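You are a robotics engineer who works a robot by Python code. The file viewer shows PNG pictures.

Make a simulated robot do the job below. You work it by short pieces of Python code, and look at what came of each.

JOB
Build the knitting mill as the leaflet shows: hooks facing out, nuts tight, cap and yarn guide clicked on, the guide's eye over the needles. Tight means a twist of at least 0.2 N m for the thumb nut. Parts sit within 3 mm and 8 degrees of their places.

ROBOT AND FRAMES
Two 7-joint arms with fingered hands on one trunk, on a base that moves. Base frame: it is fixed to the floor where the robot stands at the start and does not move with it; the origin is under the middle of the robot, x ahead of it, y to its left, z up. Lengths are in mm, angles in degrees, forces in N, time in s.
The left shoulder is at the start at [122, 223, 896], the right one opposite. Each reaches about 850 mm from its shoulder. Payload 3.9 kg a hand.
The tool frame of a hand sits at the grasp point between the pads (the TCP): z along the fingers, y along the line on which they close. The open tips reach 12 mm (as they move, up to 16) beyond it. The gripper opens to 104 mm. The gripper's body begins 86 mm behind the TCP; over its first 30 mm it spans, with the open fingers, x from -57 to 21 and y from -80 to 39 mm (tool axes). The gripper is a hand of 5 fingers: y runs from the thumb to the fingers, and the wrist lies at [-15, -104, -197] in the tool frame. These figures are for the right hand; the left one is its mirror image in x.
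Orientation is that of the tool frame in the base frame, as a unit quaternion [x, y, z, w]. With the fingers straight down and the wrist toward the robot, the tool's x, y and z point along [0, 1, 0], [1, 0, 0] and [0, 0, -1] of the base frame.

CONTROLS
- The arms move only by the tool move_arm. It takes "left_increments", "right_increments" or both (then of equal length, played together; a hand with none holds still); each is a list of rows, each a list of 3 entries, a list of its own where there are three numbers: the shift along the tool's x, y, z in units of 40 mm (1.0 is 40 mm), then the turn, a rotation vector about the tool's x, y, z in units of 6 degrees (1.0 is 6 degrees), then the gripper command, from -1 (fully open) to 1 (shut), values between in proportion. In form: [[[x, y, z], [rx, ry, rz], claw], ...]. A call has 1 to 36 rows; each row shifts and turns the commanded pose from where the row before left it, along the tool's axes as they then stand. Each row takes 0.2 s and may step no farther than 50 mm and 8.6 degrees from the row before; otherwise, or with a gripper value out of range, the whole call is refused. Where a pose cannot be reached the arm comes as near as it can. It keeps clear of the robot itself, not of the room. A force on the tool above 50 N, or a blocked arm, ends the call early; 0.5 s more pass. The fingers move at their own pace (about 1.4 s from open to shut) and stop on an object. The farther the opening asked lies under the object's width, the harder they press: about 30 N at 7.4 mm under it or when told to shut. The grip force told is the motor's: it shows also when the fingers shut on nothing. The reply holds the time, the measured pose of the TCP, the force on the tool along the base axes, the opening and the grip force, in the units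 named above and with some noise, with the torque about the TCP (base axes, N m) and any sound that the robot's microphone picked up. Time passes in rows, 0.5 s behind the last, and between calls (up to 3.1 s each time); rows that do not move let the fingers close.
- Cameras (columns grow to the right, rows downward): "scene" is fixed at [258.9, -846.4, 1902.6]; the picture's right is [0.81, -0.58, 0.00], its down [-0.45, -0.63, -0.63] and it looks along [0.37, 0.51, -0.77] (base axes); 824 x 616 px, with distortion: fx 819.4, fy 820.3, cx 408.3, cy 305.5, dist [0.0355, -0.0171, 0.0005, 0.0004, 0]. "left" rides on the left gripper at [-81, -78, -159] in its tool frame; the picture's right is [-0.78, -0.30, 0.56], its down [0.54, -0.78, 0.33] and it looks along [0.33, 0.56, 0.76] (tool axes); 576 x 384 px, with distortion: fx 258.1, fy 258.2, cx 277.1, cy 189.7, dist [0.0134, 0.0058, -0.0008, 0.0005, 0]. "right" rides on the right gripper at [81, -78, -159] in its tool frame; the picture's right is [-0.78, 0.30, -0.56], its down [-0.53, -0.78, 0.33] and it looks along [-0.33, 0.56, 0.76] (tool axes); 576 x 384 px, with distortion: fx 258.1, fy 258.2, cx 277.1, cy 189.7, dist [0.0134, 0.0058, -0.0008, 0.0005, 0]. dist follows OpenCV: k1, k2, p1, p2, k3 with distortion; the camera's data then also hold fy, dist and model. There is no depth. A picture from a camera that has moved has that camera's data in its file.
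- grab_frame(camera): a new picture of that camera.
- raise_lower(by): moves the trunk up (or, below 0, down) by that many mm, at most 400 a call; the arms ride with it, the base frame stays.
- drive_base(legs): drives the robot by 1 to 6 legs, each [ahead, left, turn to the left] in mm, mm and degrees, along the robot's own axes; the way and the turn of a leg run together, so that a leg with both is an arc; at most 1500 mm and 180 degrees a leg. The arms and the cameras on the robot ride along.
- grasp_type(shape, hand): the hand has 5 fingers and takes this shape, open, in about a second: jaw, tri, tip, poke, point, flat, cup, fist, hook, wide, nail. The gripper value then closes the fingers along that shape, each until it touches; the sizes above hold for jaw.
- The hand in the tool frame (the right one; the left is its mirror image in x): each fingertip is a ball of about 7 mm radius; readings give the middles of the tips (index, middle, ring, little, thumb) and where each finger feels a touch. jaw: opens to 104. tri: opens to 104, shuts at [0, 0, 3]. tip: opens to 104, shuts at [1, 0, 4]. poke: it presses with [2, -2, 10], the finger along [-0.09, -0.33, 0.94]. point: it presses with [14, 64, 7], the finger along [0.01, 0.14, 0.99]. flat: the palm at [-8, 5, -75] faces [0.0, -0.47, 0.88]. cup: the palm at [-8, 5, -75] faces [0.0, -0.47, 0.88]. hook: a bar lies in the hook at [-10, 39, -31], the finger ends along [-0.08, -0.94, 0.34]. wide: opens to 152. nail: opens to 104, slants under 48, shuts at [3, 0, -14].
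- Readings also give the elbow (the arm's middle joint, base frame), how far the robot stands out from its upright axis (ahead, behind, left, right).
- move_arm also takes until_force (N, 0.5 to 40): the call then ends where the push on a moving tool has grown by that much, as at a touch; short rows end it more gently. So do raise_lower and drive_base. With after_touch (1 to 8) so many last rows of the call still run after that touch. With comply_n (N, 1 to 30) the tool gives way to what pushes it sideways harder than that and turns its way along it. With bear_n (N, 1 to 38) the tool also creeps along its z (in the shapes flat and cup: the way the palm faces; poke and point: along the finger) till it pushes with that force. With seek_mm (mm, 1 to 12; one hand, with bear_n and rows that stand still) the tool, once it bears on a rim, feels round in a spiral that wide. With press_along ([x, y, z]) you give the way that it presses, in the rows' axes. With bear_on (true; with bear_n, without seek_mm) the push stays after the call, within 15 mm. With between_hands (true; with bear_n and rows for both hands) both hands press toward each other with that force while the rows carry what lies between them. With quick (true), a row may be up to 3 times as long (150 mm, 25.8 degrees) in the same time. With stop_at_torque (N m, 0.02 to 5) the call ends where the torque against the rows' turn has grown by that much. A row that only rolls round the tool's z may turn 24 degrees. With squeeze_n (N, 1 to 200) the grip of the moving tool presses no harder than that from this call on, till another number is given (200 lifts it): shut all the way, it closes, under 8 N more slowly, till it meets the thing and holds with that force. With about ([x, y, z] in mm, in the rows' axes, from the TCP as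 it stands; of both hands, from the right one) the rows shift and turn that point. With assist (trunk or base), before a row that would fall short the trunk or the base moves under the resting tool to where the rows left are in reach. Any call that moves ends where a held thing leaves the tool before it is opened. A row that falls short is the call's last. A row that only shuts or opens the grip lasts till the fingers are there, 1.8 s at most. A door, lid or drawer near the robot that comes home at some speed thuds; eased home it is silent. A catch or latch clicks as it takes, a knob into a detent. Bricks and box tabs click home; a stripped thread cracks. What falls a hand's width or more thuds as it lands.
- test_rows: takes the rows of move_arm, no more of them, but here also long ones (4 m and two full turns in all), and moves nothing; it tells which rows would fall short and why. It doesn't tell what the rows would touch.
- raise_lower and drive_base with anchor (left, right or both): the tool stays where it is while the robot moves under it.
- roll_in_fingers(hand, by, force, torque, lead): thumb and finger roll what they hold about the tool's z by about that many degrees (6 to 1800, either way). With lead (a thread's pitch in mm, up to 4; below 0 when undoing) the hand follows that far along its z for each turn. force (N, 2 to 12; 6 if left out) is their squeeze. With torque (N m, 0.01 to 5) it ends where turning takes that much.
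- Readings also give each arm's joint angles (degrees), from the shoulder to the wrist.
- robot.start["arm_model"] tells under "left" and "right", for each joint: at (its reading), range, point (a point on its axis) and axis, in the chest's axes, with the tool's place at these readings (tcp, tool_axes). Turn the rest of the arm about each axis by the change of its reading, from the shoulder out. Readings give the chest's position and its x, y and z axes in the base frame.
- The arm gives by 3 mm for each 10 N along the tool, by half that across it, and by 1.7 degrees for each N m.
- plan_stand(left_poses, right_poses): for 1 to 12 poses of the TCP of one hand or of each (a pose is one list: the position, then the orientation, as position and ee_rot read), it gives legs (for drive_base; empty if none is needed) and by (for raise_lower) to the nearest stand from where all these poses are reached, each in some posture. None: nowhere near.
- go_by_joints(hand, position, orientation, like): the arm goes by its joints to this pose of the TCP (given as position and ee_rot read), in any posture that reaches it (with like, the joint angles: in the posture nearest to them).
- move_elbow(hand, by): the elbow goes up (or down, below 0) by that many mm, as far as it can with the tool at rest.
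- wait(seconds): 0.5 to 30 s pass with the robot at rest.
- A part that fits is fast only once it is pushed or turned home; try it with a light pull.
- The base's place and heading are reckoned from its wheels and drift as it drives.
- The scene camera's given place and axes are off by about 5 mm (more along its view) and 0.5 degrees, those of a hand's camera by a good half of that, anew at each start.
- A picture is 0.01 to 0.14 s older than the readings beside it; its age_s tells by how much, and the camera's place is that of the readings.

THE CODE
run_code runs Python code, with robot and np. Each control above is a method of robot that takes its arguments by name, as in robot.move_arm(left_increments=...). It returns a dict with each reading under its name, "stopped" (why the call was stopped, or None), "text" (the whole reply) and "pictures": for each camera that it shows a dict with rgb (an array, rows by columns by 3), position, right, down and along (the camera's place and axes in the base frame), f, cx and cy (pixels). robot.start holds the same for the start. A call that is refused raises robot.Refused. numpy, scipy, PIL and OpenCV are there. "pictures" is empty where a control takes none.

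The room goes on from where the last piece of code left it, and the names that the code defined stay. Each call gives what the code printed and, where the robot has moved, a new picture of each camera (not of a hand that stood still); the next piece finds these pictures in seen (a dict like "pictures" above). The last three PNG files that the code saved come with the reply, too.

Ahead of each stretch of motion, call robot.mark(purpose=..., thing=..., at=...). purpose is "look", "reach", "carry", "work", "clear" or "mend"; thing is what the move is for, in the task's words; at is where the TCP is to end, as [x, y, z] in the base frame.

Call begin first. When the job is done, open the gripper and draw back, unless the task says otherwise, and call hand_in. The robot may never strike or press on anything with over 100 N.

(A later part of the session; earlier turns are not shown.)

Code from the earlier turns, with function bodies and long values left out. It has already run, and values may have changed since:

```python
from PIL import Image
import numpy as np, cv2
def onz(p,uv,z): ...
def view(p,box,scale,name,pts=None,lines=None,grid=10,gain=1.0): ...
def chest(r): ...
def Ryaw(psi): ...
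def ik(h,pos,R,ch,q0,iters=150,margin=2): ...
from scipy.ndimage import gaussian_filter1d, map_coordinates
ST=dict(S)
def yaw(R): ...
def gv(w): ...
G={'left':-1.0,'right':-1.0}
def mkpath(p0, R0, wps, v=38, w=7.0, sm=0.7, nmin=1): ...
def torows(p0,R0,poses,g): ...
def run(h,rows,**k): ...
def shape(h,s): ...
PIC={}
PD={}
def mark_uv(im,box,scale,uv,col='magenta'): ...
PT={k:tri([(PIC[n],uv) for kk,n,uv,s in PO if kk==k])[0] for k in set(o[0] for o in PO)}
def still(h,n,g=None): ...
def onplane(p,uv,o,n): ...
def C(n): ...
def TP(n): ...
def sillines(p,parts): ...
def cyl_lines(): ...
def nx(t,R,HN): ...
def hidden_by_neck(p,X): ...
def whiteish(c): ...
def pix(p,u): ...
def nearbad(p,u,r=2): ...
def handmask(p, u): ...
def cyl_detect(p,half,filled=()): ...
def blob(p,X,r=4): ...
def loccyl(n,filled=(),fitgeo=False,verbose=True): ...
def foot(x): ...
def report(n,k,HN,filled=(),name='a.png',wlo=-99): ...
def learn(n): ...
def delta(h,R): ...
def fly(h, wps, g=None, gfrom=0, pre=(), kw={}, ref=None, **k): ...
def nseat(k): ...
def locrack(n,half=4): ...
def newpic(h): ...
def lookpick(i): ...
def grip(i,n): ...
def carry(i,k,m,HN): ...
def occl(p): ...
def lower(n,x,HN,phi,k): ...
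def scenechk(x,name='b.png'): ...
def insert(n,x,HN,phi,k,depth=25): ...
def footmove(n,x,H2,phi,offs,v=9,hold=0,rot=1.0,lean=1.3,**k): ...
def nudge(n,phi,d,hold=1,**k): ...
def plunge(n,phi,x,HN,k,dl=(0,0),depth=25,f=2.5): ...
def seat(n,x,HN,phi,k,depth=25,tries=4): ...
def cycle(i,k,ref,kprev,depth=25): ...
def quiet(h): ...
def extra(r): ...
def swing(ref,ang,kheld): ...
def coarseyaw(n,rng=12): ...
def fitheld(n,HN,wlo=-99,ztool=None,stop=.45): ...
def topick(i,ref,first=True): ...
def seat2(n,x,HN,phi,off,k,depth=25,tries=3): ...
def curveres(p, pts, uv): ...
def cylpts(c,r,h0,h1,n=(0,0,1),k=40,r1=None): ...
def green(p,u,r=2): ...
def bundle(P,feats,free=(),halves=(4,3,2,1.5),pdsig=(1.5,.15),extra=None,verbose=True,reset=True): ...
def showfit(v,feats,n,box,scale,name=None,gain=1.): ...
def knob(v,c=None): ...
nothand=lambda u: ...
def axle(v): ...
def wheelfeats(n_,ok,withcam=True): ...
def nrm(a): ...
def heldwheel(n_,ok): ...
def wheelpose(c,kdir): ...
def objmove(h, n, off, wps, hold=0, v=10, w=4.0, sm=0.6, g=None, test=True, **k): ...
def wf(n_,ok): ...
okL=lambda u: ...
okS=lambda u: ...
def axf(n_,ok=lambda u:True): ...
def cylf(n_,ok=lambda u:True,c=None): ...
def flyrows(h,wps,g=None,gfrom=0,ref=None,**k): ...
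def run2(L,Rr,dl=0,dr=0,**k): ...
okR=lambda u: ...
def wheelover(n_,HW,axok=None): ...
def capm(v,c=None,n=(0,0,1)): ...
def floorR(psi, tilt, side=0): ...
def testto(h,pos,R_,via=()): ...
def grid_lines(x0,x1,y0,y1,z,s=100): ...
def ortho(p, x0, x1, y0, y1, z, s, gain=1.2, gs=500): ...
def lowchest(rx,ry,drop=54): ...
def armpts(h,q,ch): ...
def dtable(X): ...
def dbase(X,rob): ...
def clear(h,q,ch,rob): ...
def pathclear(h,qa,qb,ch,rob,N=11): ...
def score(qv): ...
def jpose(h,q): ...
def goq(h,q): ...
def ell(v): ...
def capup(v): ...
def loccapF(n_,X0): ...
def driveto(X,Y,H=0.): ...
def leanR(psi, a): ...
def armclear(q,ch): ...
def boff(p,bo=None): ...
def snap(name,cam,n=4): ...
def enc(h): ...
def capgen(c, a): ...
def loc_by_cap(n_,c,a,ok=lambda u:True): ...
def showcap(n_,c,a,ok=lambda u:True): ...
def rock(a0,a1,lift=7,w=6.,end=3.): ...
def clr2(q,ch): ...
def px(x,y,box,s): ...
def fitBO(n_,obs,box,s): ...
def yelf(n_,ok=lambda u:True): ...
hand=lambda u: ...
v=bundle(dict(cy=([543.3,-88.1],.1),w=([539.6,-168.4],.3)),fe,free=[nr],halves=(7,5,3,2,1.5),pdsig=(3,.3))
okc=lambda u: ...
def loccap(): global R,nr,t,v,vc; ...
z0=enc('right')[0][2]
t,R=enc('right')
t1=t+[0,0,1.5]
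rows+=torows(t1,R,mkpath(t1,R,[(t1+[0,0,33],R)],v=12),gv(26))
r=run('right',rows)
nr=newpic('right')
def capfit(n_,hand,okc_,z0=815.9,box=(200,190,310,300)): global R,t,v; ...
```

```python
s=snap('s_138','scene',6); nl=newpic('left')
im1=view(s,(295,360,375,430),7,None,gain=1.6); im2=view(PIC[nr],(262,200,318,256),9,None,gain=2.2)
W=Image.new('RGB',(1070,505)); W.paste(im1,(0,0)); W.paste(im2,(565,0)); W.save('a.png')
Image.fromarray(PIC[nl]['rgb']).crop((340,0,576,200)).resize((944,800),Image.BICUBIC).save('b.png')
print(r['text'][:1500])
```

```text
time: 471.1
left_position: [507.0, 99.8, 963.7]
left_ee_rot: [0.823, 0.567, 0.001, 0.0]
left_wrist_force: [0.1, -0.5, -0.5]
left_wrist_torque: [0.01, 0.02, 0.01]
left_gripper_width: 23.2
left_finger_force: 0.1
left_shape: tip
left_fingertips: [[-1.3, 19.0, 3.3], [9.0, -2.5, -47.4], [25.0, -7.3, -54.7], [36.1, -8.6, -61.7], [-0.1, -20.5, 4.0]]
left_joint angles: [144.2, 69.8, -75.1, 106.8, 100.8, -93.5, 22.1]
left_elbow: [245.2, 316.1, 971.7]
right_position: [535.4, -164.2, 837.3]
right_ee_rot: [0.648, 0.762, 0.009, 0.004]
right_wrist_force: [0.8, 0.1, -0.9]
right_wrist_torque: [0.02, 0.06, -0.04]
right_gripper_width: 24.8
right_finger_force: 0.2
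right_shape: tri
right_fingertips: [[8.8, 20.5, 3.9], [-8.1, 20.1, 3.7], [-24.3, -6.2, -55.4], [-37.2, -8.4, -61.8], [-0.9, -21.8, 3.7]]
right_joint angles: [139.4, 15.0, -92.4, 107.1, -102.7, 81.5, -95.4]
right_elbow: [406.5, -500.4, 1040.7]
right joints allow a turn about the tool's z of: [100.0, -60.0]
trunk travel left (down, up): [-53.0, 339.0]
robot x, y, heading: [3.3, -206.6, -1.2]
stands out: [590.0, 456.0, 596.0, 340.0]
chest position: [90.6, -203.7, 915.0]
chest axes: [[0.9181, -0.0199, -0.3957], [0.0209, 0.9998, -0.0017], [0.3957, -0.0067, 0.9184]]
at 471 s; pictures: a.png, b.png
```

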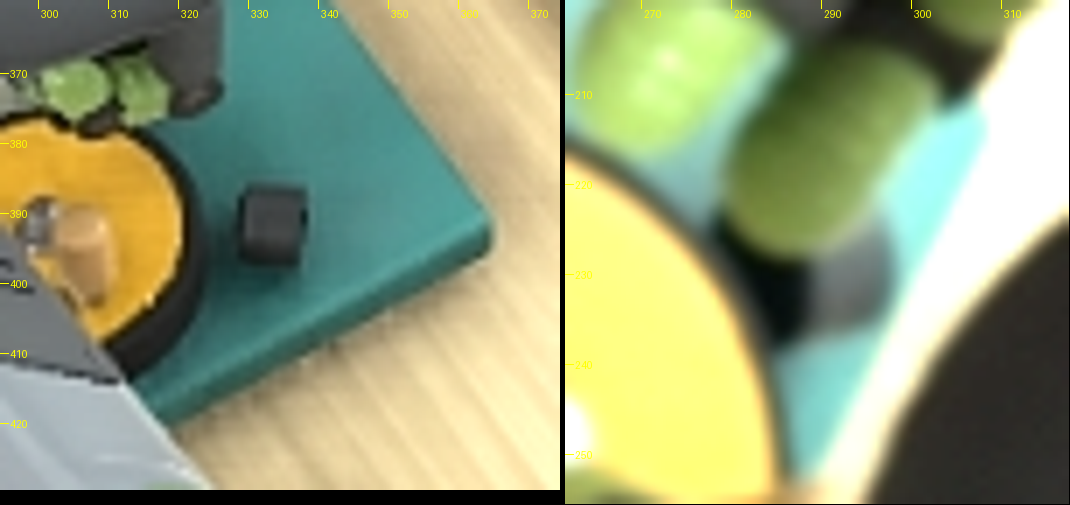

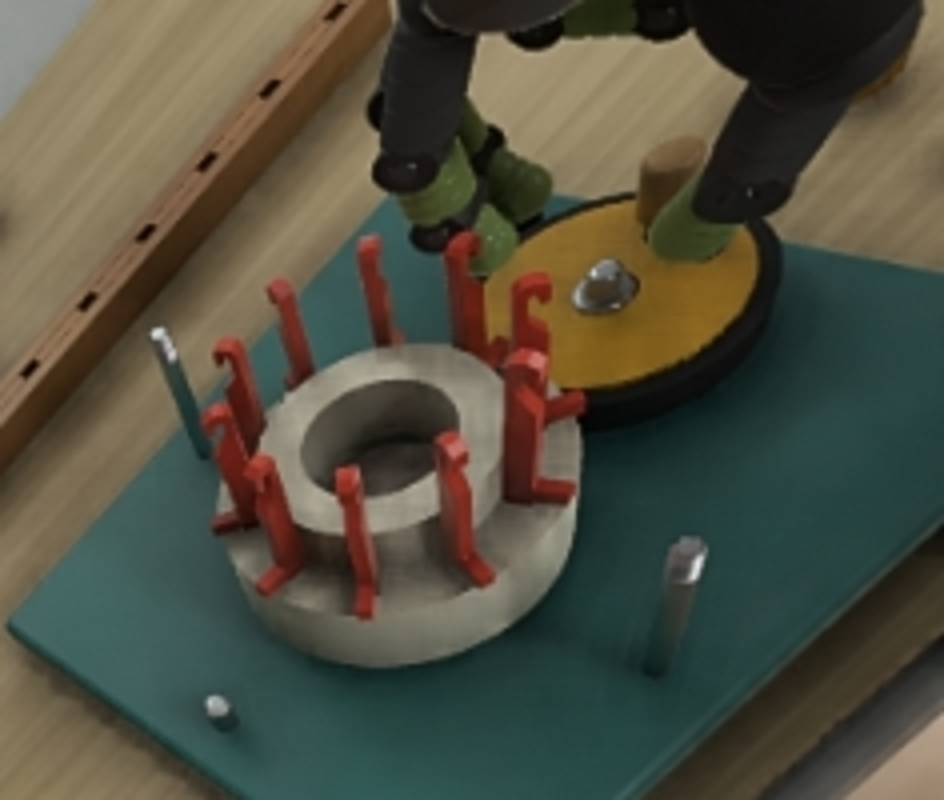

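```python
hand=lambda u: u[0]<250 or (u[1]>284 and u[0]<272) or (u[0]>272 and 222<u[1]<254 and u[0]<288)
def side(v): a=np.radians(v['a']); return capgen(np.r_[v['c'],778.5+9.2],[np.cos(a),np.sin(a),0])
c0=onz(C('s_138'),[333.5,392],787.7); print(c0)
c0=np.array(c0).ravel()
fe=cylf(nr)+yelf(nr,hand)
v=bundle(dict(cy=([543.3,-88.1],.1),w=([539.4,-168.6],.2)),fe,free=[nr],halves=(7,5,3,2,1.5),pdsig=(3,.3)); learn(nr); print(TP(nr)[0])
fe=[dict(n='s_138',kind='s',t='cap',f=side,chan=[.2,.4,.4],step=.7,minG=2),dict(n=nr,kind='s',t='cap',f=side,chan=[.2,.4,.4],step=.7,minG=2,ok=lambda u:u[0]>285 and u[1]>224 and (u[0]>294 or u[1]>234))]
vs=bundle(dict(c=(c0[:2],5),a=(-35,30)),fe,free=['s_138'],halves=(4,3,2,1.5),pdsig=(1.5,.02))
im1=showfit(vs,fe,'s_138',(315,375,355,415),13,None,gain=1.6); im2=showfit(vs,fe,nr,(268,208,308,248),13,None,gain=2.2)
W=Image.new('RGB',(1045,520)); W.paste(im1,(0,0)); W.paste(im2,(525,0)); W.save('a.png')
```

```text
[ 585.36 -191.63  787.7 ]
   cy [543.32 -88.09] +- [0.1  0.09]
   w [ 539.32 -168.63] +- [0.2  0.14]
   pd r_138 [ 5.45 -3.03  1.43  0.74  0.37  0.88]
   feats [('r_138', 'cI', 41, 0.12), ('r_138', 'cB', 66, 0.12), ('r_138', 'yel', 40, 0.15)]
[ 539.05 -163.61  838.27]
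   c [ 586.88 -191.83] +- [0.22 0.16]
   a -42.33 +- 1.22
   pd s_138 [ 1.4  -0.17  0.29 -0.   -0.    0.  ]
   feats [('s_138', 'cap', 40, 0.16), ('r_138', 'cap', 22, 0.2)]
at 471 s; pictures: a.png
```

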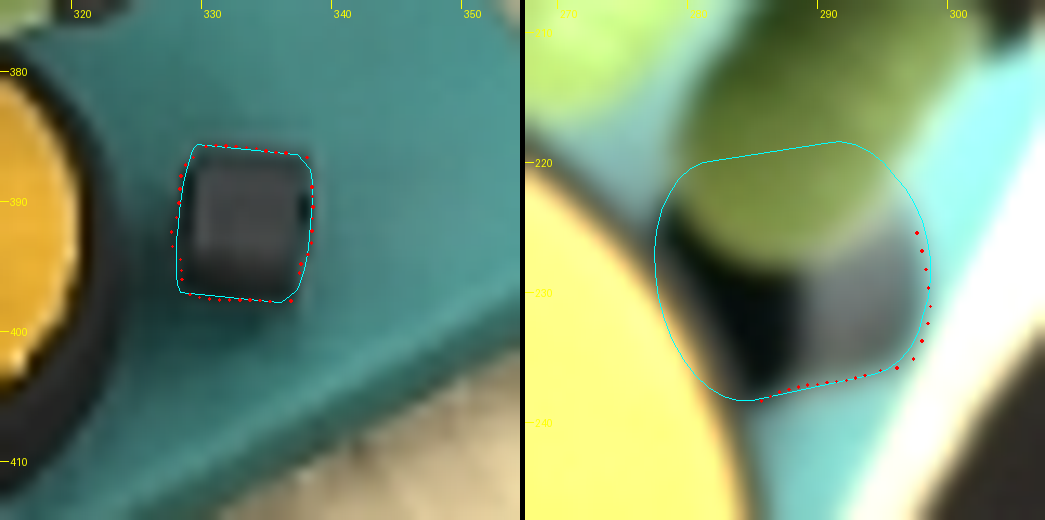

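```python
for uv in ([364.5,391],[263,445.5],[206,355],[302,307]): print(np.round(onz(C('s_138'),uv,778.5),1))
PINr=np.array([2.5,.5,3.5]); cS=np.r_[vs['c'],787.7]
R1=leanR(48,-10); R2=leanR(10,58); p2=np.array([596,-196,789.])
t0,R0=enc('right')
print(testto('right',cS-R1@PINr,R1,via=[(np.array([570,-185,850.]),Ryaw(30))]))
print(testto('right',p2-R2@PINr,R2,via=[(np.array([570,-185,850.]),Ryaw(30)),(cS-R1@PINr,R1),(cS+[0,0,25],R1),(p2+[0,0,25],R2)]))
ch=chest(ST); q=np.array(ST['right_joint angles']); rob=np.array(ST['robot x, y, heading'][:2])
for p_,R_ in mkpath(t0,R0,[(np.array([570,-185,850.]),Ryaw(30)),(cS,R1),(cS+[0,0,25],R1),(p2+[0,0,25],R2),(p2,R2)],v=30,w=12):
    q,e,el=ik('right',p_,R_,ch,q); print(p_.round(),q.round(),round(e,3),el.round(),clear('right',q,ch,rob)[0])
```

```text
[ 631.5 -214.7  778.5]
[ 448.1 -206.2  778.5]
[455.6   0.5 778.5]
[640.3  -4.1 778.5]
every row is in reach
every row is in reach
[ 543. -165.  839.] [ 138.   17.  -92.  106. -103.   78. -102.] 0.0 [ 408. -507. 1035.] (np.float64(65.9222919795626), 'tip')
[ 558. -175.  843.] [ 136.   20.  -91.  104. -101.   73. -116.] 0.0 [ 407. -527. 1024.] (np.float64(69.39320099147551), 'tip')
[ 571. -185.  834.] [ 134.   23.  -91.  102.  -99.   69. -130.] 0.0 [ 408. -540. 1010.] (np.float64(61.083836997706726), 'tip')
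[ 580. -189.  813.] [ 131.   23.  -92.  102. -101.   65. -140.] 0.0 [ 411. -544.  997.] (np.float64(39.873662695664734), 'tip')
[ 585. -191.  803.] [ 130.   24.  -93.  102. -101.   63. -146.] 0.0 [ 412. -547.  990.] (np.float64(29.65685949648264), 'tip')
[ 587. -192.  809.] [ 129.   25.  -91.  101.  -99.   62. -147.] 0.0 [ 410. -554.  986.] (np.float64(35.46556025270138), 'tip')
[ 589. -193.  813.] [ 127.   28.  -89.  101.  -97.   59. -143.] 0.0 [ 406. -569.  973.] (np.float64(38.0899830758442), 'tip')
[ 590. -193.  813.] [ 124.   32.  -87.  101.  -95.   54. -137.] 0.0 [ 401. -587.  955.] (np.float64(37.938946957511575), 'tip')
[ 591. -194.  813.] [ 120.   35.  -86.  102.  -94.   50. -131.] 0.0 [ 394. -603.  937.] (np.float64(38.08919042292132), 'tip')
[ 593. -195.  814.] [ 116.   38.  -84.  103.  -94.   44. -125.] 0.0 [ 386. -618.  919.] (np.float64(38.800148213726516), 'tip')
[ 594. -195.  813.] [ 113.   41.  -83.  105.  -95.   38. -117.] 0.0 [ 377. -630.  901.] (np.float64(39.74818209084117), 'tip')
[ 595. -196.  809.] [ 109.   43.  -82.  107.  -98.   33. -108.] 0.0 [ 369. -640.  885.] (np.float64(37.086053167075534), 'tip')
[ 596. -196.  798.] [ 106.   44.  -83.  107. -101.   29. -104.] 0.0 [ 364. -643.  873.] (np.float64(21.309716593015423), 'curl')
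[ 596. -196.  789.] [ 105.   44.  -83.  107. -102.   28. -103.] 0.001 [ 363. -644.  867.] (np.float64(11.953604020202306), 'curl')
at 471 s; pictures: scene
```

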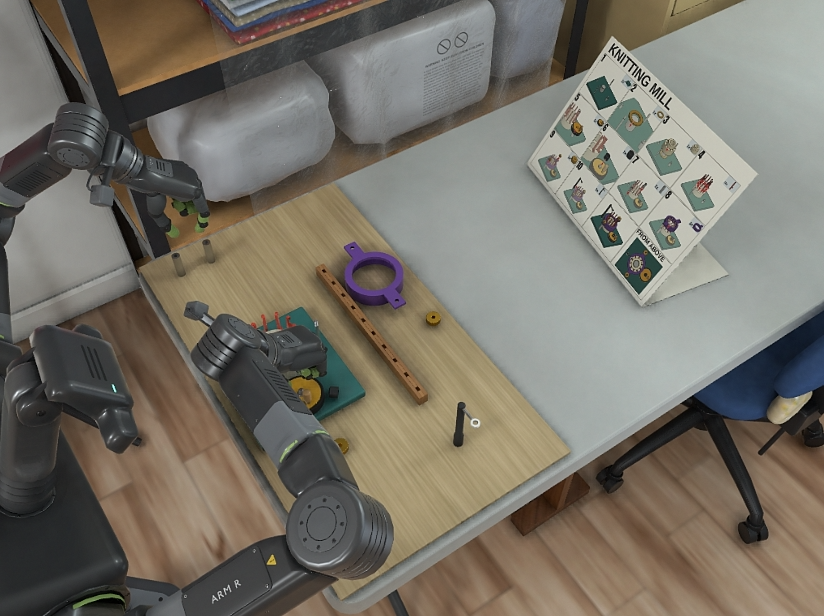

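```python
robot.mark(purpose='mend',thing='cap',at=[585,-192,812])
shape('right','tip')
tp=cS+[0,0,24]-R1@PINr
r=fly('right',[(np.array([545,-167,850.]),Ryaw(14),14),(np.array([580,-190,849.]),leanR(42,-6)),(tp,R1,12)],g=gv(30),v=20,w=6,kw=dict(squeeze_n=4))
nr=newpic('right'); print(ST['right_fingertips'])
view(C(nr),(200,160,330,300),6,'a.png',gain=1.5,lines=sillines(C(nr),side(vs)))
```

```text
[[1.1, 56.6, 2.8], [-8.5, -4.4, -43.0], [-24.3, -6.2, -55.4], [-37.2, -8.4, -61.8], [0.6, -58.7, 1.6]]
right [ 582.43 -197.96  813.75] yaw 47.1 F [-0.7, 0.0, 0.9] w 32.2 grip 0.1 q [ 131   24  -91  103 -101   66 -147] 
[[1.4, 22.4, 3.9], [-8.8, -4.2, -47.3], [-24.3, -6.2, -55.4], [-35.9, -7.8, -61.6], [-0.6, -23.4, 1.4]]
at 475 s; pictures: scene, right, a.png
```

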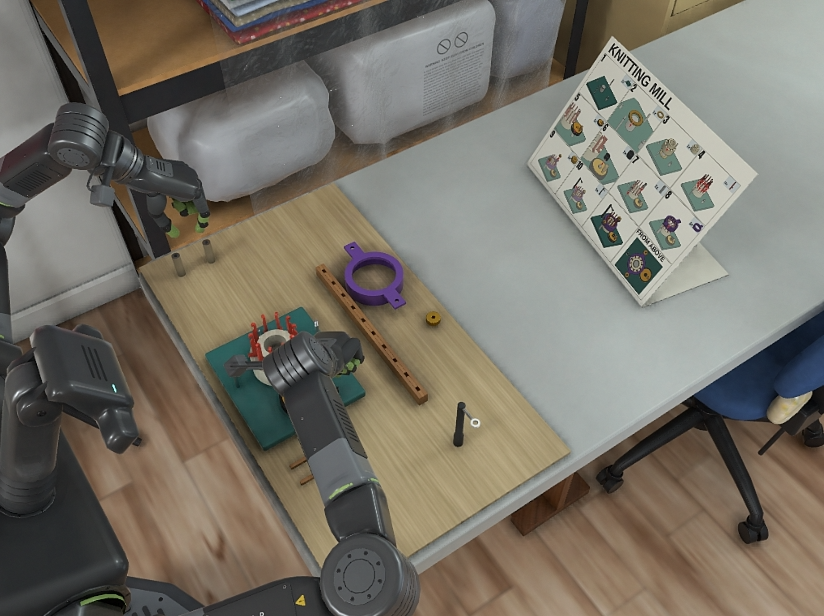

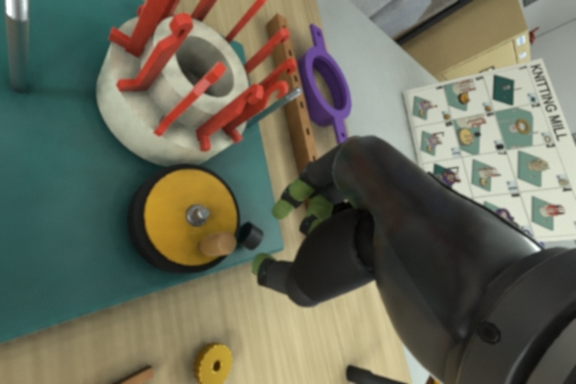

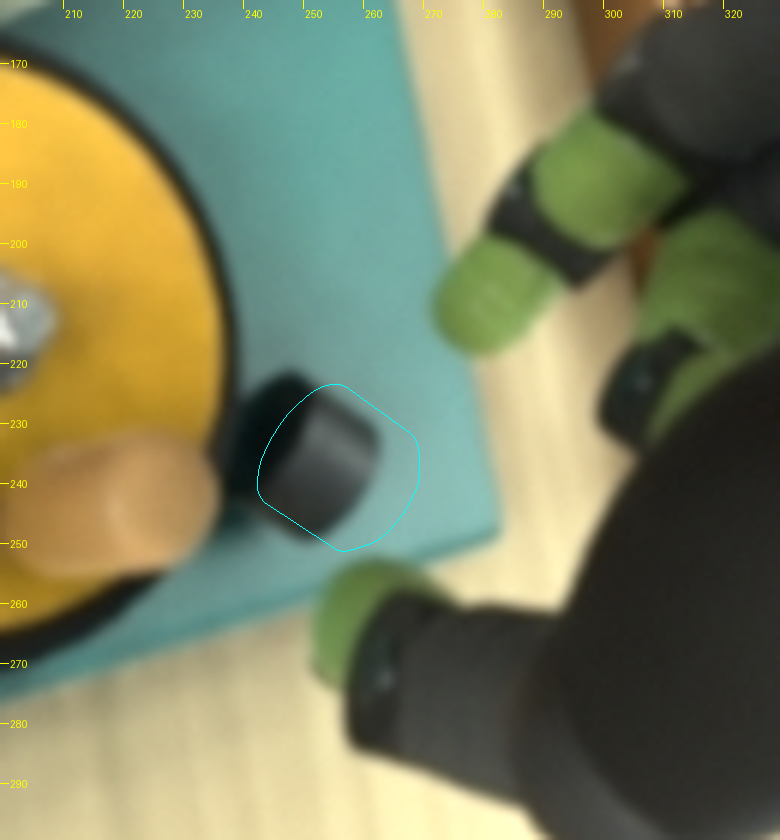

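```python
snap(nr,'right',10)
nk=lambda u: not(198<u[0]<240 and 229<u[1]<258)
fe=cylf(nr)+yelf(nr,nk)
v=bundle(dict(cy=([543.3,-88.1],.1),w=([539.4,-168.6],.2)),fe,free=[nr],halves=(9,7,5,3,2,1.5),pdsig=(4,.4)); learn(nr); print(TP(nr)[0],TP(nr)[0]-enc('right')[0])
ims=[]
for a0 in (-42,138):
    fc=[dict(n=nr,kind='s',t='cap',f=side,chan=[.1,.45,.45],step=.7,minG=2,ok=lambda u:u[0]>241 and not(u[0]<245 and u[1]<240))]
    vv=bundle(dict(c=(vs['c'],3),a=(a0,10)),fc,halves=(4,3,2,1.5)); ims.append(showfit(vv,fc,nr,(230,214,272,256),9,None,gain=2.5))
    if a0==-42: vs1=vv
    else: vs2=vv
ims.append(view(PIC[nr],(230,214,272,256),9,None,gain=6))
W=Image.new('RGB',(1140,380)); [W.paste(im,(380*i,0)) for i,im in enumerate(ims)]; W.save('a.png')
```

```text
cy [543.3  -88.06] +- [0.1 0.1]
   w [ 539.4  -168.84] +- [0.19 0.12]
   pd r_140 [ 6.04 -0.99  1.73  0.75  0.38  0.99]
   feats [('r_140', 'cI', 36, 0.08), ('r_140', 'cB', 76, 0.2), ('r_140', 'yel', 52, 0.11)]
[ 588.02 -196.98  816.2 ] [ 4.9  -4.57  2.43]
   c [ 586.53 -192.1 ] +- [0.1  0.08]
   a -39.94 +- 1.07
   feats [('r_140', 'cap', 51, 0.12)]
   c [ 585.59 -191.26] +- [0.1  0.06]
   a 139.63 +- 1.03
   feats [('r_140', 'cap', 57, 0.08)]
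at 475 s; pictures: a.png
```

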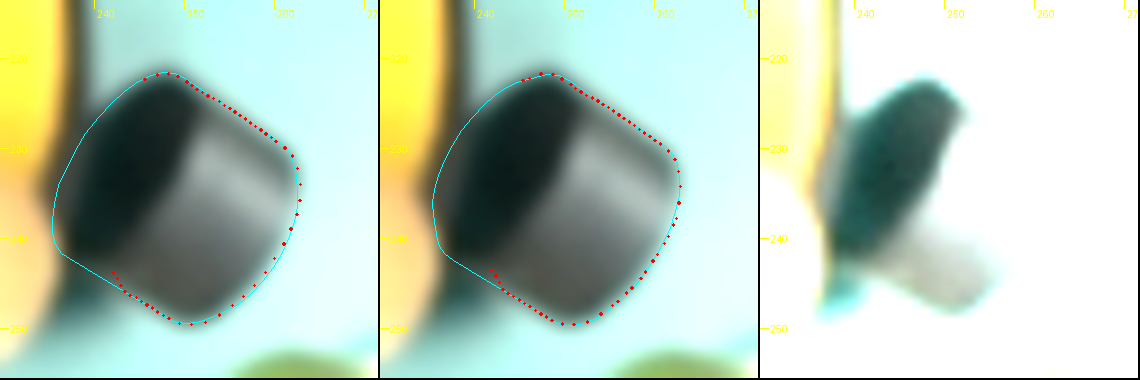

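```python
vs=vs2; a_=np.array([np.cos(np.radians(vs['a'])),np.sin(np.radians(vs['a'])),0]); cS=np.r_[vs['c'],787.7]
R1=leanR(49.5,-10); tg=cS+.3*a_
robot.mark(purpose='mend',thing='cap',at=[582,-194,789])
r=objmove('right',nr,PINr,[(tg+[0,0,12],R1,8),(tg+[0,0,.3],R1,4)],hold=1,until_force=3)
nr=newpic('right')
fe=cylf(nr)+yelf(nr,lambda u: u[0]<205 or u[1]<205)+[dict(n=nr,kind='s',t='cap',f=lambda v:side(vs),chan=[.1,.45,.45],step=.7,minG=2,ok=lambda u:u[0]>265)]
v=bundle(dict(cy=([543.3,-88.1],.1),w=([539.4,-168.7],.2)),fe,free=[nr],halves=(9,7,5,3,2,1.5),pdsig=(4,.4)); t,R=TP(nr); print(t,t-enc('right')[0],'cap in tool',R.T@(cS-t),'pinch',t+R@PINr)
showfit(v,fe,nr,(190,150,330,290),6,'a.png',gain=1.4)
```

```text
right [ 581.19 -191.98  790.16] yaw 48.7 F [-0.5, 0.0, -0.2] w 32.4 grip 0.1 q [ 128   24  -93  104 -104   62 -146] 
  >> right_touch: [-, -, -, -, [4.3, -26.4, 12.0]]
   cy [543.28 -87.97] +- [0.1  0.09]
   w [ 539.42 -168.82] +- [0.1  0.11]
   pd r_141 [ 6.51 -0.04  1.91  0.56  0.36  0.92]
   feats [('r_141', 'cI', 31, 0.17), ('r_141', 'cB', 82, 0.27), ('r_141', 'yel', 39, 0.08), ('r_141', 'cap', 45, 0.14)]
[ 587.3  -191.28  792.68] [ 5.04 -4.2   2.64] cap in tool [ 2.18 -1.08  4.66] pinch [ 586.22 -189.72  788.78]
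at 477 s; pictures: scene, right, a.png
```

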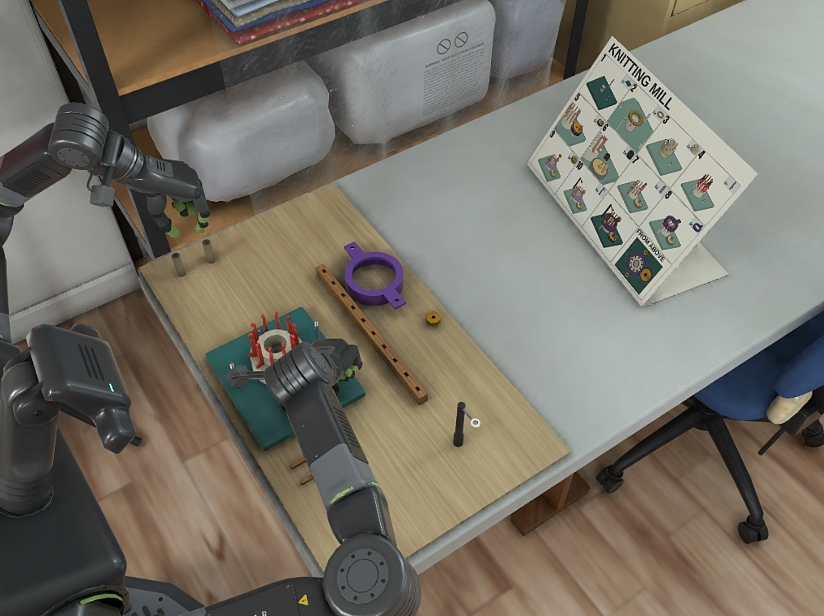

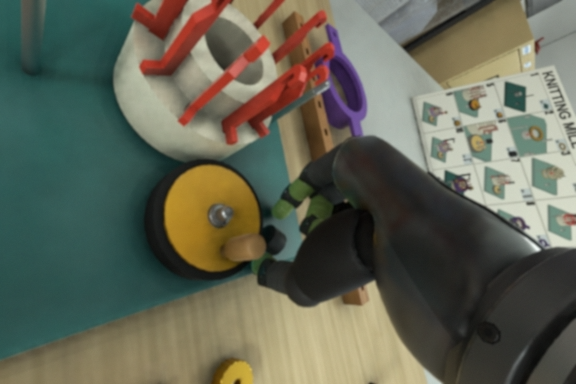

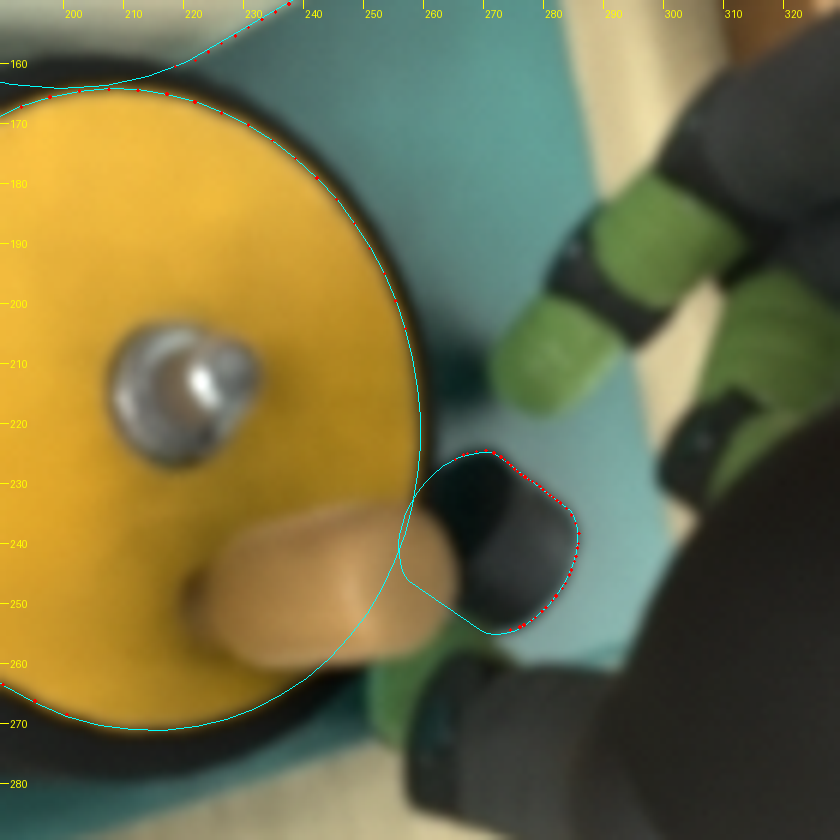

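```python
robot.mark(purpose='mend',thing='cap',at=[581,-192,790])
r=run('right',still('right',1,1.0)+still('right',2,1.0),squeeze_n=4)
print(ST['right_fingertips'])
nr=newpic('right'); view(PIC[nr],(230,185,320,275),8,'a.png',gain=1.8)
```

```text
right [ 582.02 -190.98  790.68] yaw 48.7 F [0.2, 0.2, 2.3] w 11.3 grip 3.6 q [ 128   24  -93  104 -104   62 -147] 
  >> left_mean force: [0.11, 0.11, 0.03] | right_mean force: [-0.11, -0.23, 1.08] | right_touch: [[1.5, 7.5, 4.2], -, -, -, [1.7, -13.5, 5.4]]
[[0.7, 13.1, 3.6], [-8.4, -2.3, -53.8], [-24.0, -7.3, -60.9], [-36.3, -6.9, -67.6], [0.9, -16.2, 2.9]]
at 479 s; pictures: scene, right, a.png
```

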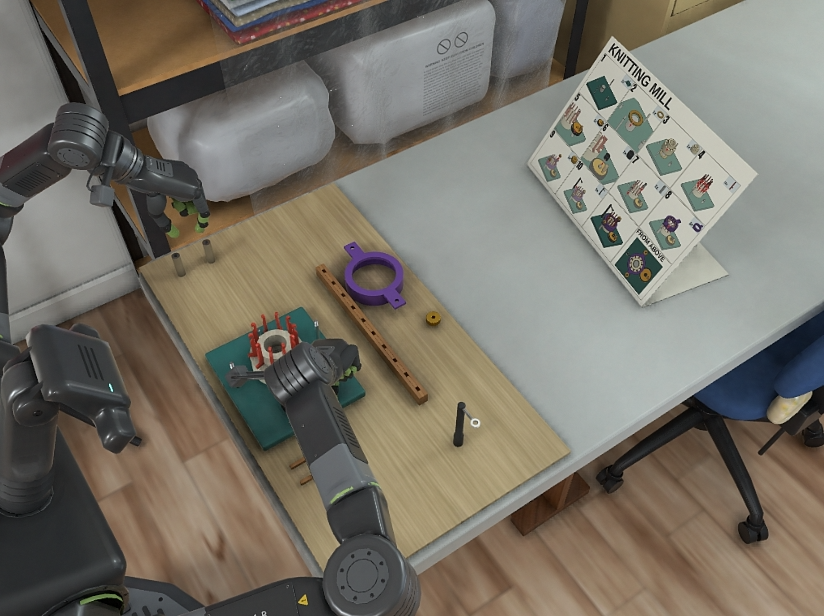

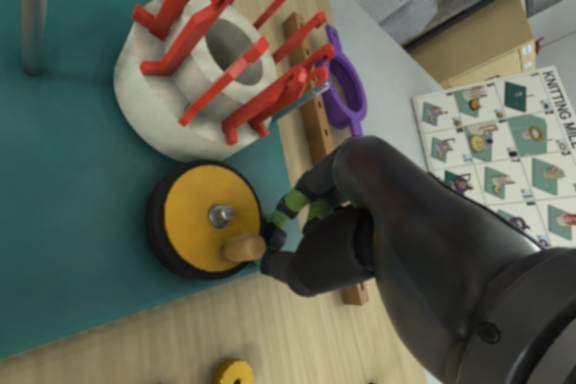

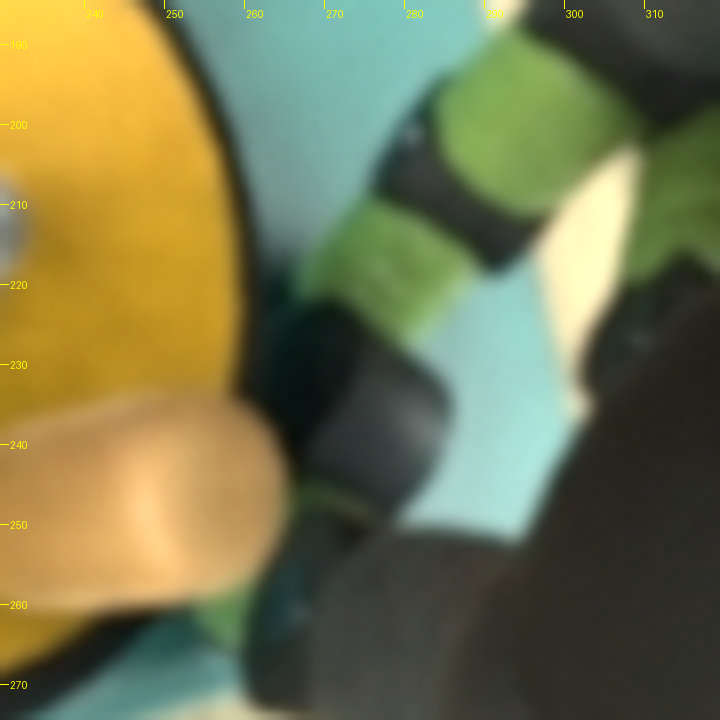

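```python
PINr=np.array([2.5,0,4.2])
R2=leanR(10,58); p2=np.array([607,-191,797.])
robot.mark(purpose='mend',thing='cap',at=[602,-195,797])
PD[nr]=PD['r_141'].copy()
t,R=TP(nr); p0=t+R@PINr
r=objmove('right',nr,PINr,[(p0+[2,0,14],R,8),(np.array([600,-192,812.]),leanR(32,18)),(p2+[0,0,8],R2),(p2,R2,6)],v=12,w=5.5)
nr=newpic('right'); print(ST['right_fingertips'])
view(PIC[nr],(230,185,320,275),8,'a.png',gain=1.8)
```

```text
right [ 601.07 -197.27  791.84] yaw 9.0 F [0.7, -0.2, -0.2] w 11.3 grip 3.9 q [ 104   44  -81  108 -105   28 -101] 
  >> right_touch: [[2.3, 7.6, 4.4], -, -, -, [1.1, -10.1, 4.1]]
[[0.7, 13.1, 3.6], [-9.2, -3.5, -54.0], [-25.4, -6.0, -61.8], [-36.1, -5.6, -68.3], [0.9, -16.2, 2.9]]
at 483 s; pictures: scene, right, a.png
```

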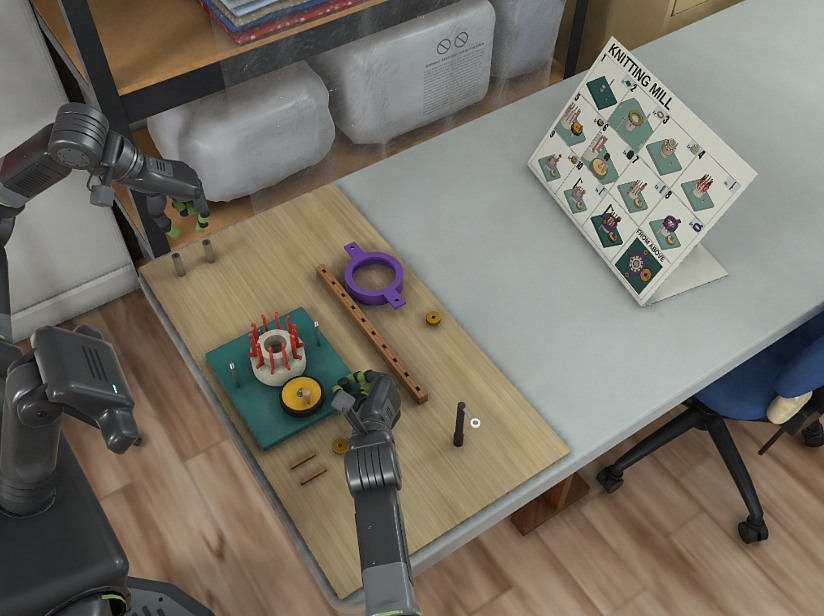

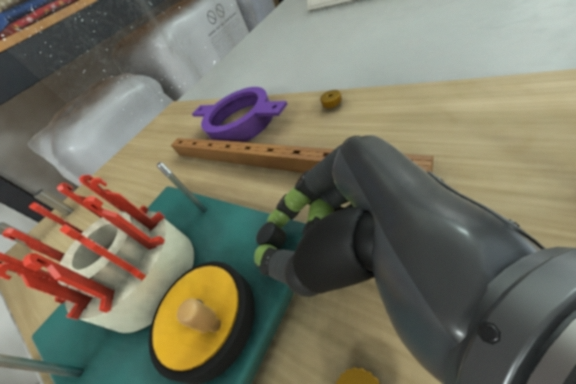

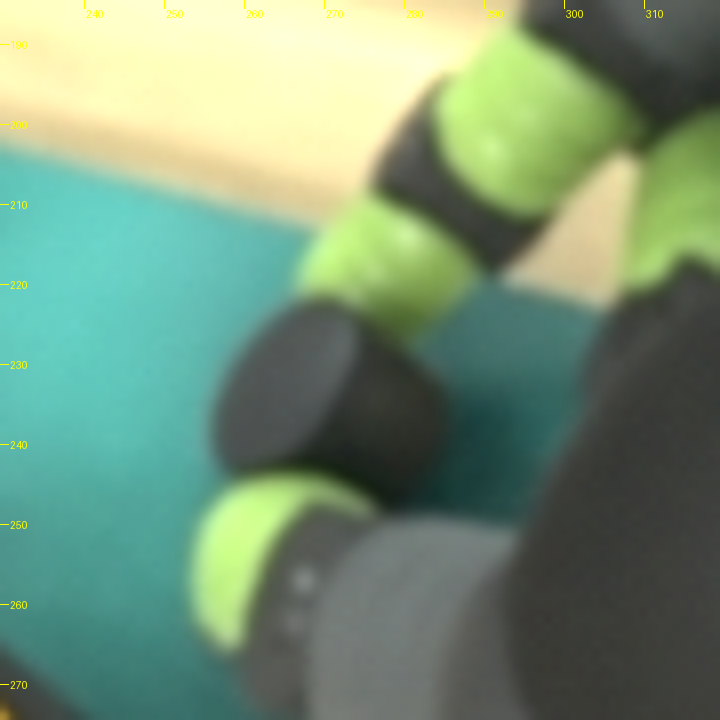

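```python
robot.mark(purpose='mend',thing='cap',at=[601,-197,787])
t,R=enc('right')
r=run('right',torows(t,R,[(t+[0,0,-d],R) for d in (2,3.5,5,6)],G['right'])+still('right',1),until_force=2.5)
print(ST['right_fingertips'])
nr=newpic('right'); view(PIC[nr],(230,185,320,275),8,'a.png',gain=1.8)
```

```text
right [ 600.22 -197.01  787.47] yaw 9.1 F [-0.7, 0.0, 0.9] w 15.6 grip 4.4 q [ 103   44  -82  108 -106   28 -100] stopped in row 5 (right hand): the force on the tool changed by as much as was asked; the commanded pose now lies on the row's line, as far along as the tool got
  >> right_touch: [[1.7, 8.1, 2.7], -, -, -, [-0.6, -13.0, 6.0]]
[[0.7, 13.1, 3.6], [-9.2, -3.5, -54.0], [-25.4, -6.0, -61.8], [-35.5, -6.2, -68.1], [0.9, -16.2, 2.9]]
at 485 s; pictures: scene, right, a.png
```

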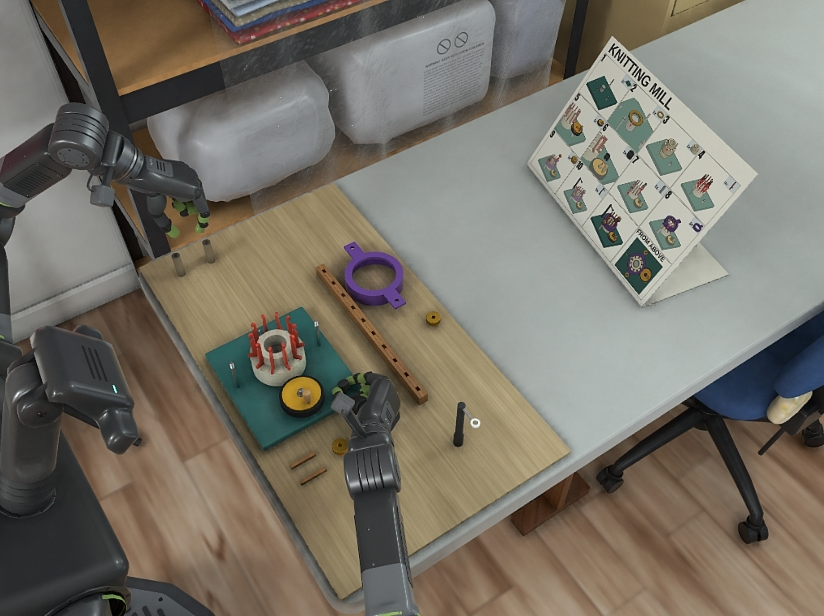

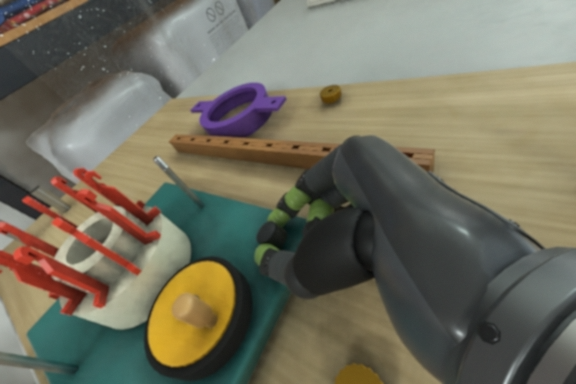

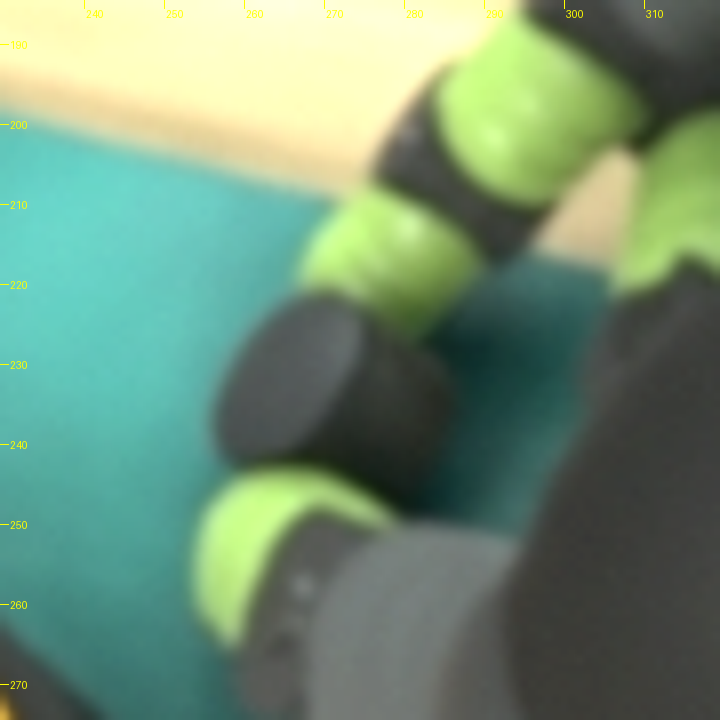

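```python
robot.mark(purpose='mend',thing='cap',at=[600,-197,788])
r=run('right',still('right',1,gv(28))+still('right',2,gv(28)))
nr=newpic('right'); print(ST['right_fingertips'])
fe=cylf(nr)+yelf(nr)+[dict(n=nr,kind='s',t='cap',f=lambda v:capgen(np.r_[v['c'],778.5+7],[0,0,1]),chan=[.1,.45,.45],step=.7,minG=1.5,ok=lambda u:u[0]<280)]
PD[nr]=PD['r_141'].copy()
v=bundle(dict(cy=([543.3,-88.1],.1),w=([539.4,-168.7],.2),c=([606,-194],4)),fe,free=[nr],halves=(9,7,5,3,2,1.5),pdsig=(4,.4),reset=False); t,R=TP(nr); print(t,t-enc('right')[0])
showfit(v,fe,nr,(60,160,330,384),3.8,'a.png',gain=1.4)
```

```text
right [ 600.76 -197.44  787.73] yaw 9.1 F [0.3, 0.8, 2.1] w 26.8 grip 0.0 q [ 103   44  -82  108 -105   28 -100] 
  >> left_mean force: [-0.2, -0.03, 0.02] | right_mean force: [0.1, -0.14, 0.99] | right_touch: [-, -, -, -, [-4.7, -26.3, 12.2]]
[[0.3, 22.1, 3.5], [-7.5, -4.1, -47.1], [-25.0, -6.8, -56.1], [-37.1, -7.2, -61.6], [1.0, -24.1, 3.2]]
   cy [543.32 -88.09] +- [0.1 0.1]
   w [ 539.28 -168.74] +- [0.2  0.16]
   c [ 606.08 -192.85] +- [0.31 0.29]
   pd r_145 [ 2.82 -4.8   0.47  0.76  0.14  0.81]
   feats [('r_145', 'cI', 33, 0.1), ('r_145', 'cB', 47, 0.38), ('r_145', 'yel', 60, 0.12), ('r_145', 'cap', 44, 0.12)]
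[ 604.79 -195.69  788.09] [ 3.15 -3.61  0.22]
at 487 s; pictures: scene, right, a.png
```

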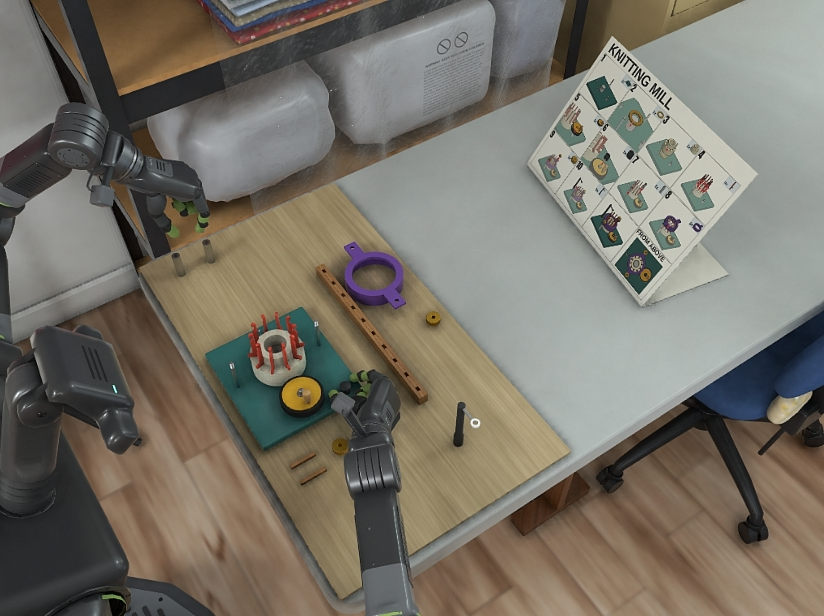

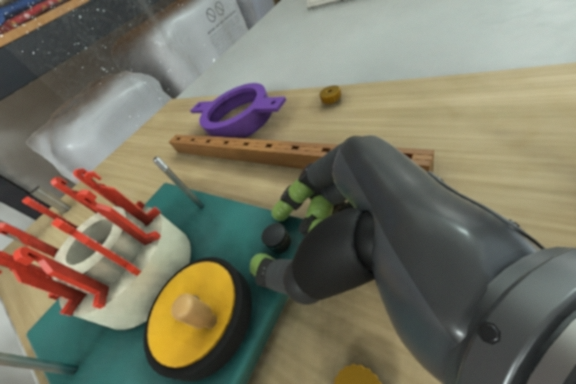

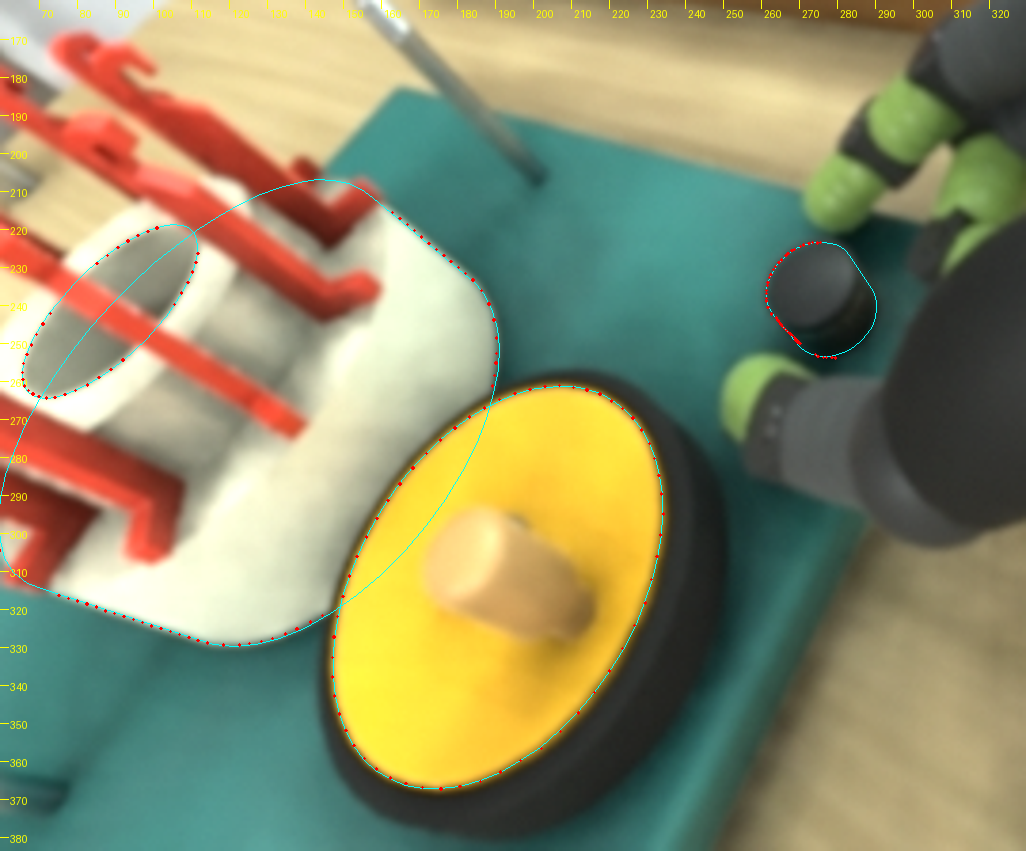

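```python
PT['cap']=np.r_[v['c'],792.5]; t,R=TP(nr)
def sph(c,r,k=400):
    i=np.arange(k)+.5; ph=np.arccos(1-2*i/k); th=np.pi*(1+5**.5)*i
    return c+r*np.c_[np.cos(th)*np.sin(ph),np.sin(th)*np.sin(ph),np.cos(ph)]
def tipfit(n_,c0,r0,box):
    p=C(n_); t,R=TP(n_); img=p['rgb'].astype(float); g=img[:,:,1]-img[:,:,2]
    from skimage import measure
    return g
import cv2
img=PIC[nr]['rgb'].astype(float); gch=img[:,:,1]-img[:,:,2]
def ballpts(u0,angs,r0=(4,13)):
    out=[]
    for a in np.radians(angs):
        s=np.arange(r0[0],r0[1],.1); pr=map_coordinates(gch,[u0[1]+s*np.sin(a),u0[0]+s*np.cos(a)],order=1); g=gaussian_filter1d(pr,5,order=1,mode='nearest'); i=np.argmin(g); out.append(u0+s[i]*np.array([np.cos(a),np.sin(a)]))
    return np.array(out)
U1=ballpts(np.array([279.5,212.]),np.arange(60,215,10)); U2=ballpts(np.array([259.,263.]),np.arange(140,300,10))
for U,z in((U1,3.5),(U2,3.0)):
    A=np.c_[2*U,np.ones(len(U))]; s_=np.linalg.solve(A.T@A,A.T@(U**2).sum(1)); rr=np.sqrt(s_[2]+s_[0]**2+s_[1]**2)
    for dz in (0,1.3,2.6):
        X=onplane(C(nr),s_[:2],t+R@[0,0,z+dz],R[:,2]); X=np.ravel(X); print(s_[:2].round(1),round(rr,2),dz,(R.T@(X-t)).round(1),'R mm',round(rr*np.linalg.norm(X-C(nr)['position'])/262,1))
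im=view(PIC[nr],(240,190,310,285),8,None); mark_uv(im,(240,190,310,285),8,list(U1)+list(U2),'red'); im.save('a.png')
```

```text
[279.5 212. ] 8.05 0 [ 2.8 22.5  3.5] R mm 6.2
[279.5 212. ] 8.05 1.3 [ 2.2 23.4  4.8] R mm 6.3
[279.5 212. ] 8.05 2.6 [ 1.6 24.2  6.1] R mm 6.3
[261.6 265. ] 11.89 0 [  2.9 -21.6   3. ] R mm 8.4
[261.6 265. ] 11.89 1.3 [  2.2 -21.1   4.3] R mm 8.5
[261.6 265. ] 11.89 2.6 [  1.6 -20.7   5.6] R mm 8.5
at 487 s; pictures: a.png
```

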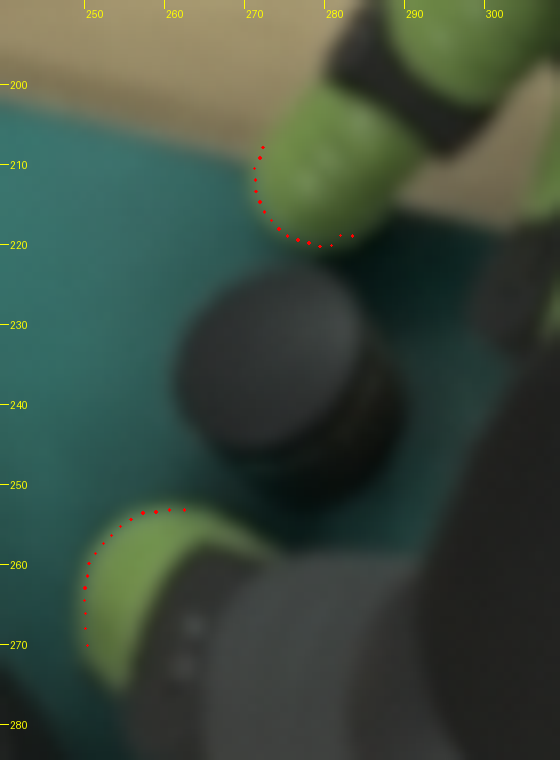

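```python
PINr=np.array([2.3,1.5,4.6]); c_=PT['cap'][:2]
robot.mark(purpose='reach',thing='cap',at=[600,-195,793])
t,R=TP(nr); p0=t+R@PINr
r=objmove('right',nr,PINr,[(np.r_[c_,796],leanR(10,48),4),(np.r_[c_,796],leanR(10,10)),(np.r_[c_,792.5],Ryaw(10),3)],v=10,w=6,hold=1)
nr=newpic('right')
def loc_r(extraP={},extraF=[],yok=lambda u:True,halves=(9,7,5,3,2,1.5),pd0=None):
    global t,R
    fe=cylf(nr)+yelf(nr,yok)+extraF
    PD[nr]=np.array([5,-2.5,1.5,.65,.4,.9]) if pd0 is None else pd0
    v=bundle(dict(cy=([543.3,-88.1],.1),w=([539.4,-168.7],.2),**extraP),fe,free=[nr],halves=halves,pdsig=(5,.6),reset=False); t,R=TP(nr); print('tcp',t,t-enc('right')[0],round(yaw(R),1),R[:,2]); return v,fe
v,fe=loc_r(dict(c=(c_,1)),[dict(n=nr,kind='s',t='cap',f=lambda v:capgen(np.r_[v['c'],778.5+7],[0,0,1]),chan=[.1,.45,.45],step=.7,minG=1.5)])
print('cap in tool',R.T@(np.r_[v['c'],788.7]-t))
showfit(v,fe,nr,(120,130,330,330),4.5,'a.png',gain=1.4)
```

```text
right [ 600.89 -194.99  797.47] yaw 8.5 F [0.3, 0.6, 0.3] w 26.6 grip 0.1 q [ 130   19  -94  100 -109   77 -105] 
   cy [543.3  -88.06] +- [0.1  0.09]
   w [ 539.41 -168.86] +- [0.18 0.11]
   c [ 606.3  -193.78] +- [0.28 0.21]
   pd r_146 [ 3.67 -1.86  1.06  0.45 -0.18  0.94]
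   feats [('r_146', 'cI', 38, 0.26), ('r_146', 'cB', 85, 0.14), ('r_146', 'yel', 58, 0.24), ('r_146', 'cap', 66, 0.24)]
tcp [ 604.67 -194.65  799.67] [ 3.08 -3.6   2.59] 9.5 [-0.01 -0.01 -1.  ]
cap in tool [ 0.69  1.85 10.95]
at 490 s; pictures: scene, right, a.png
```

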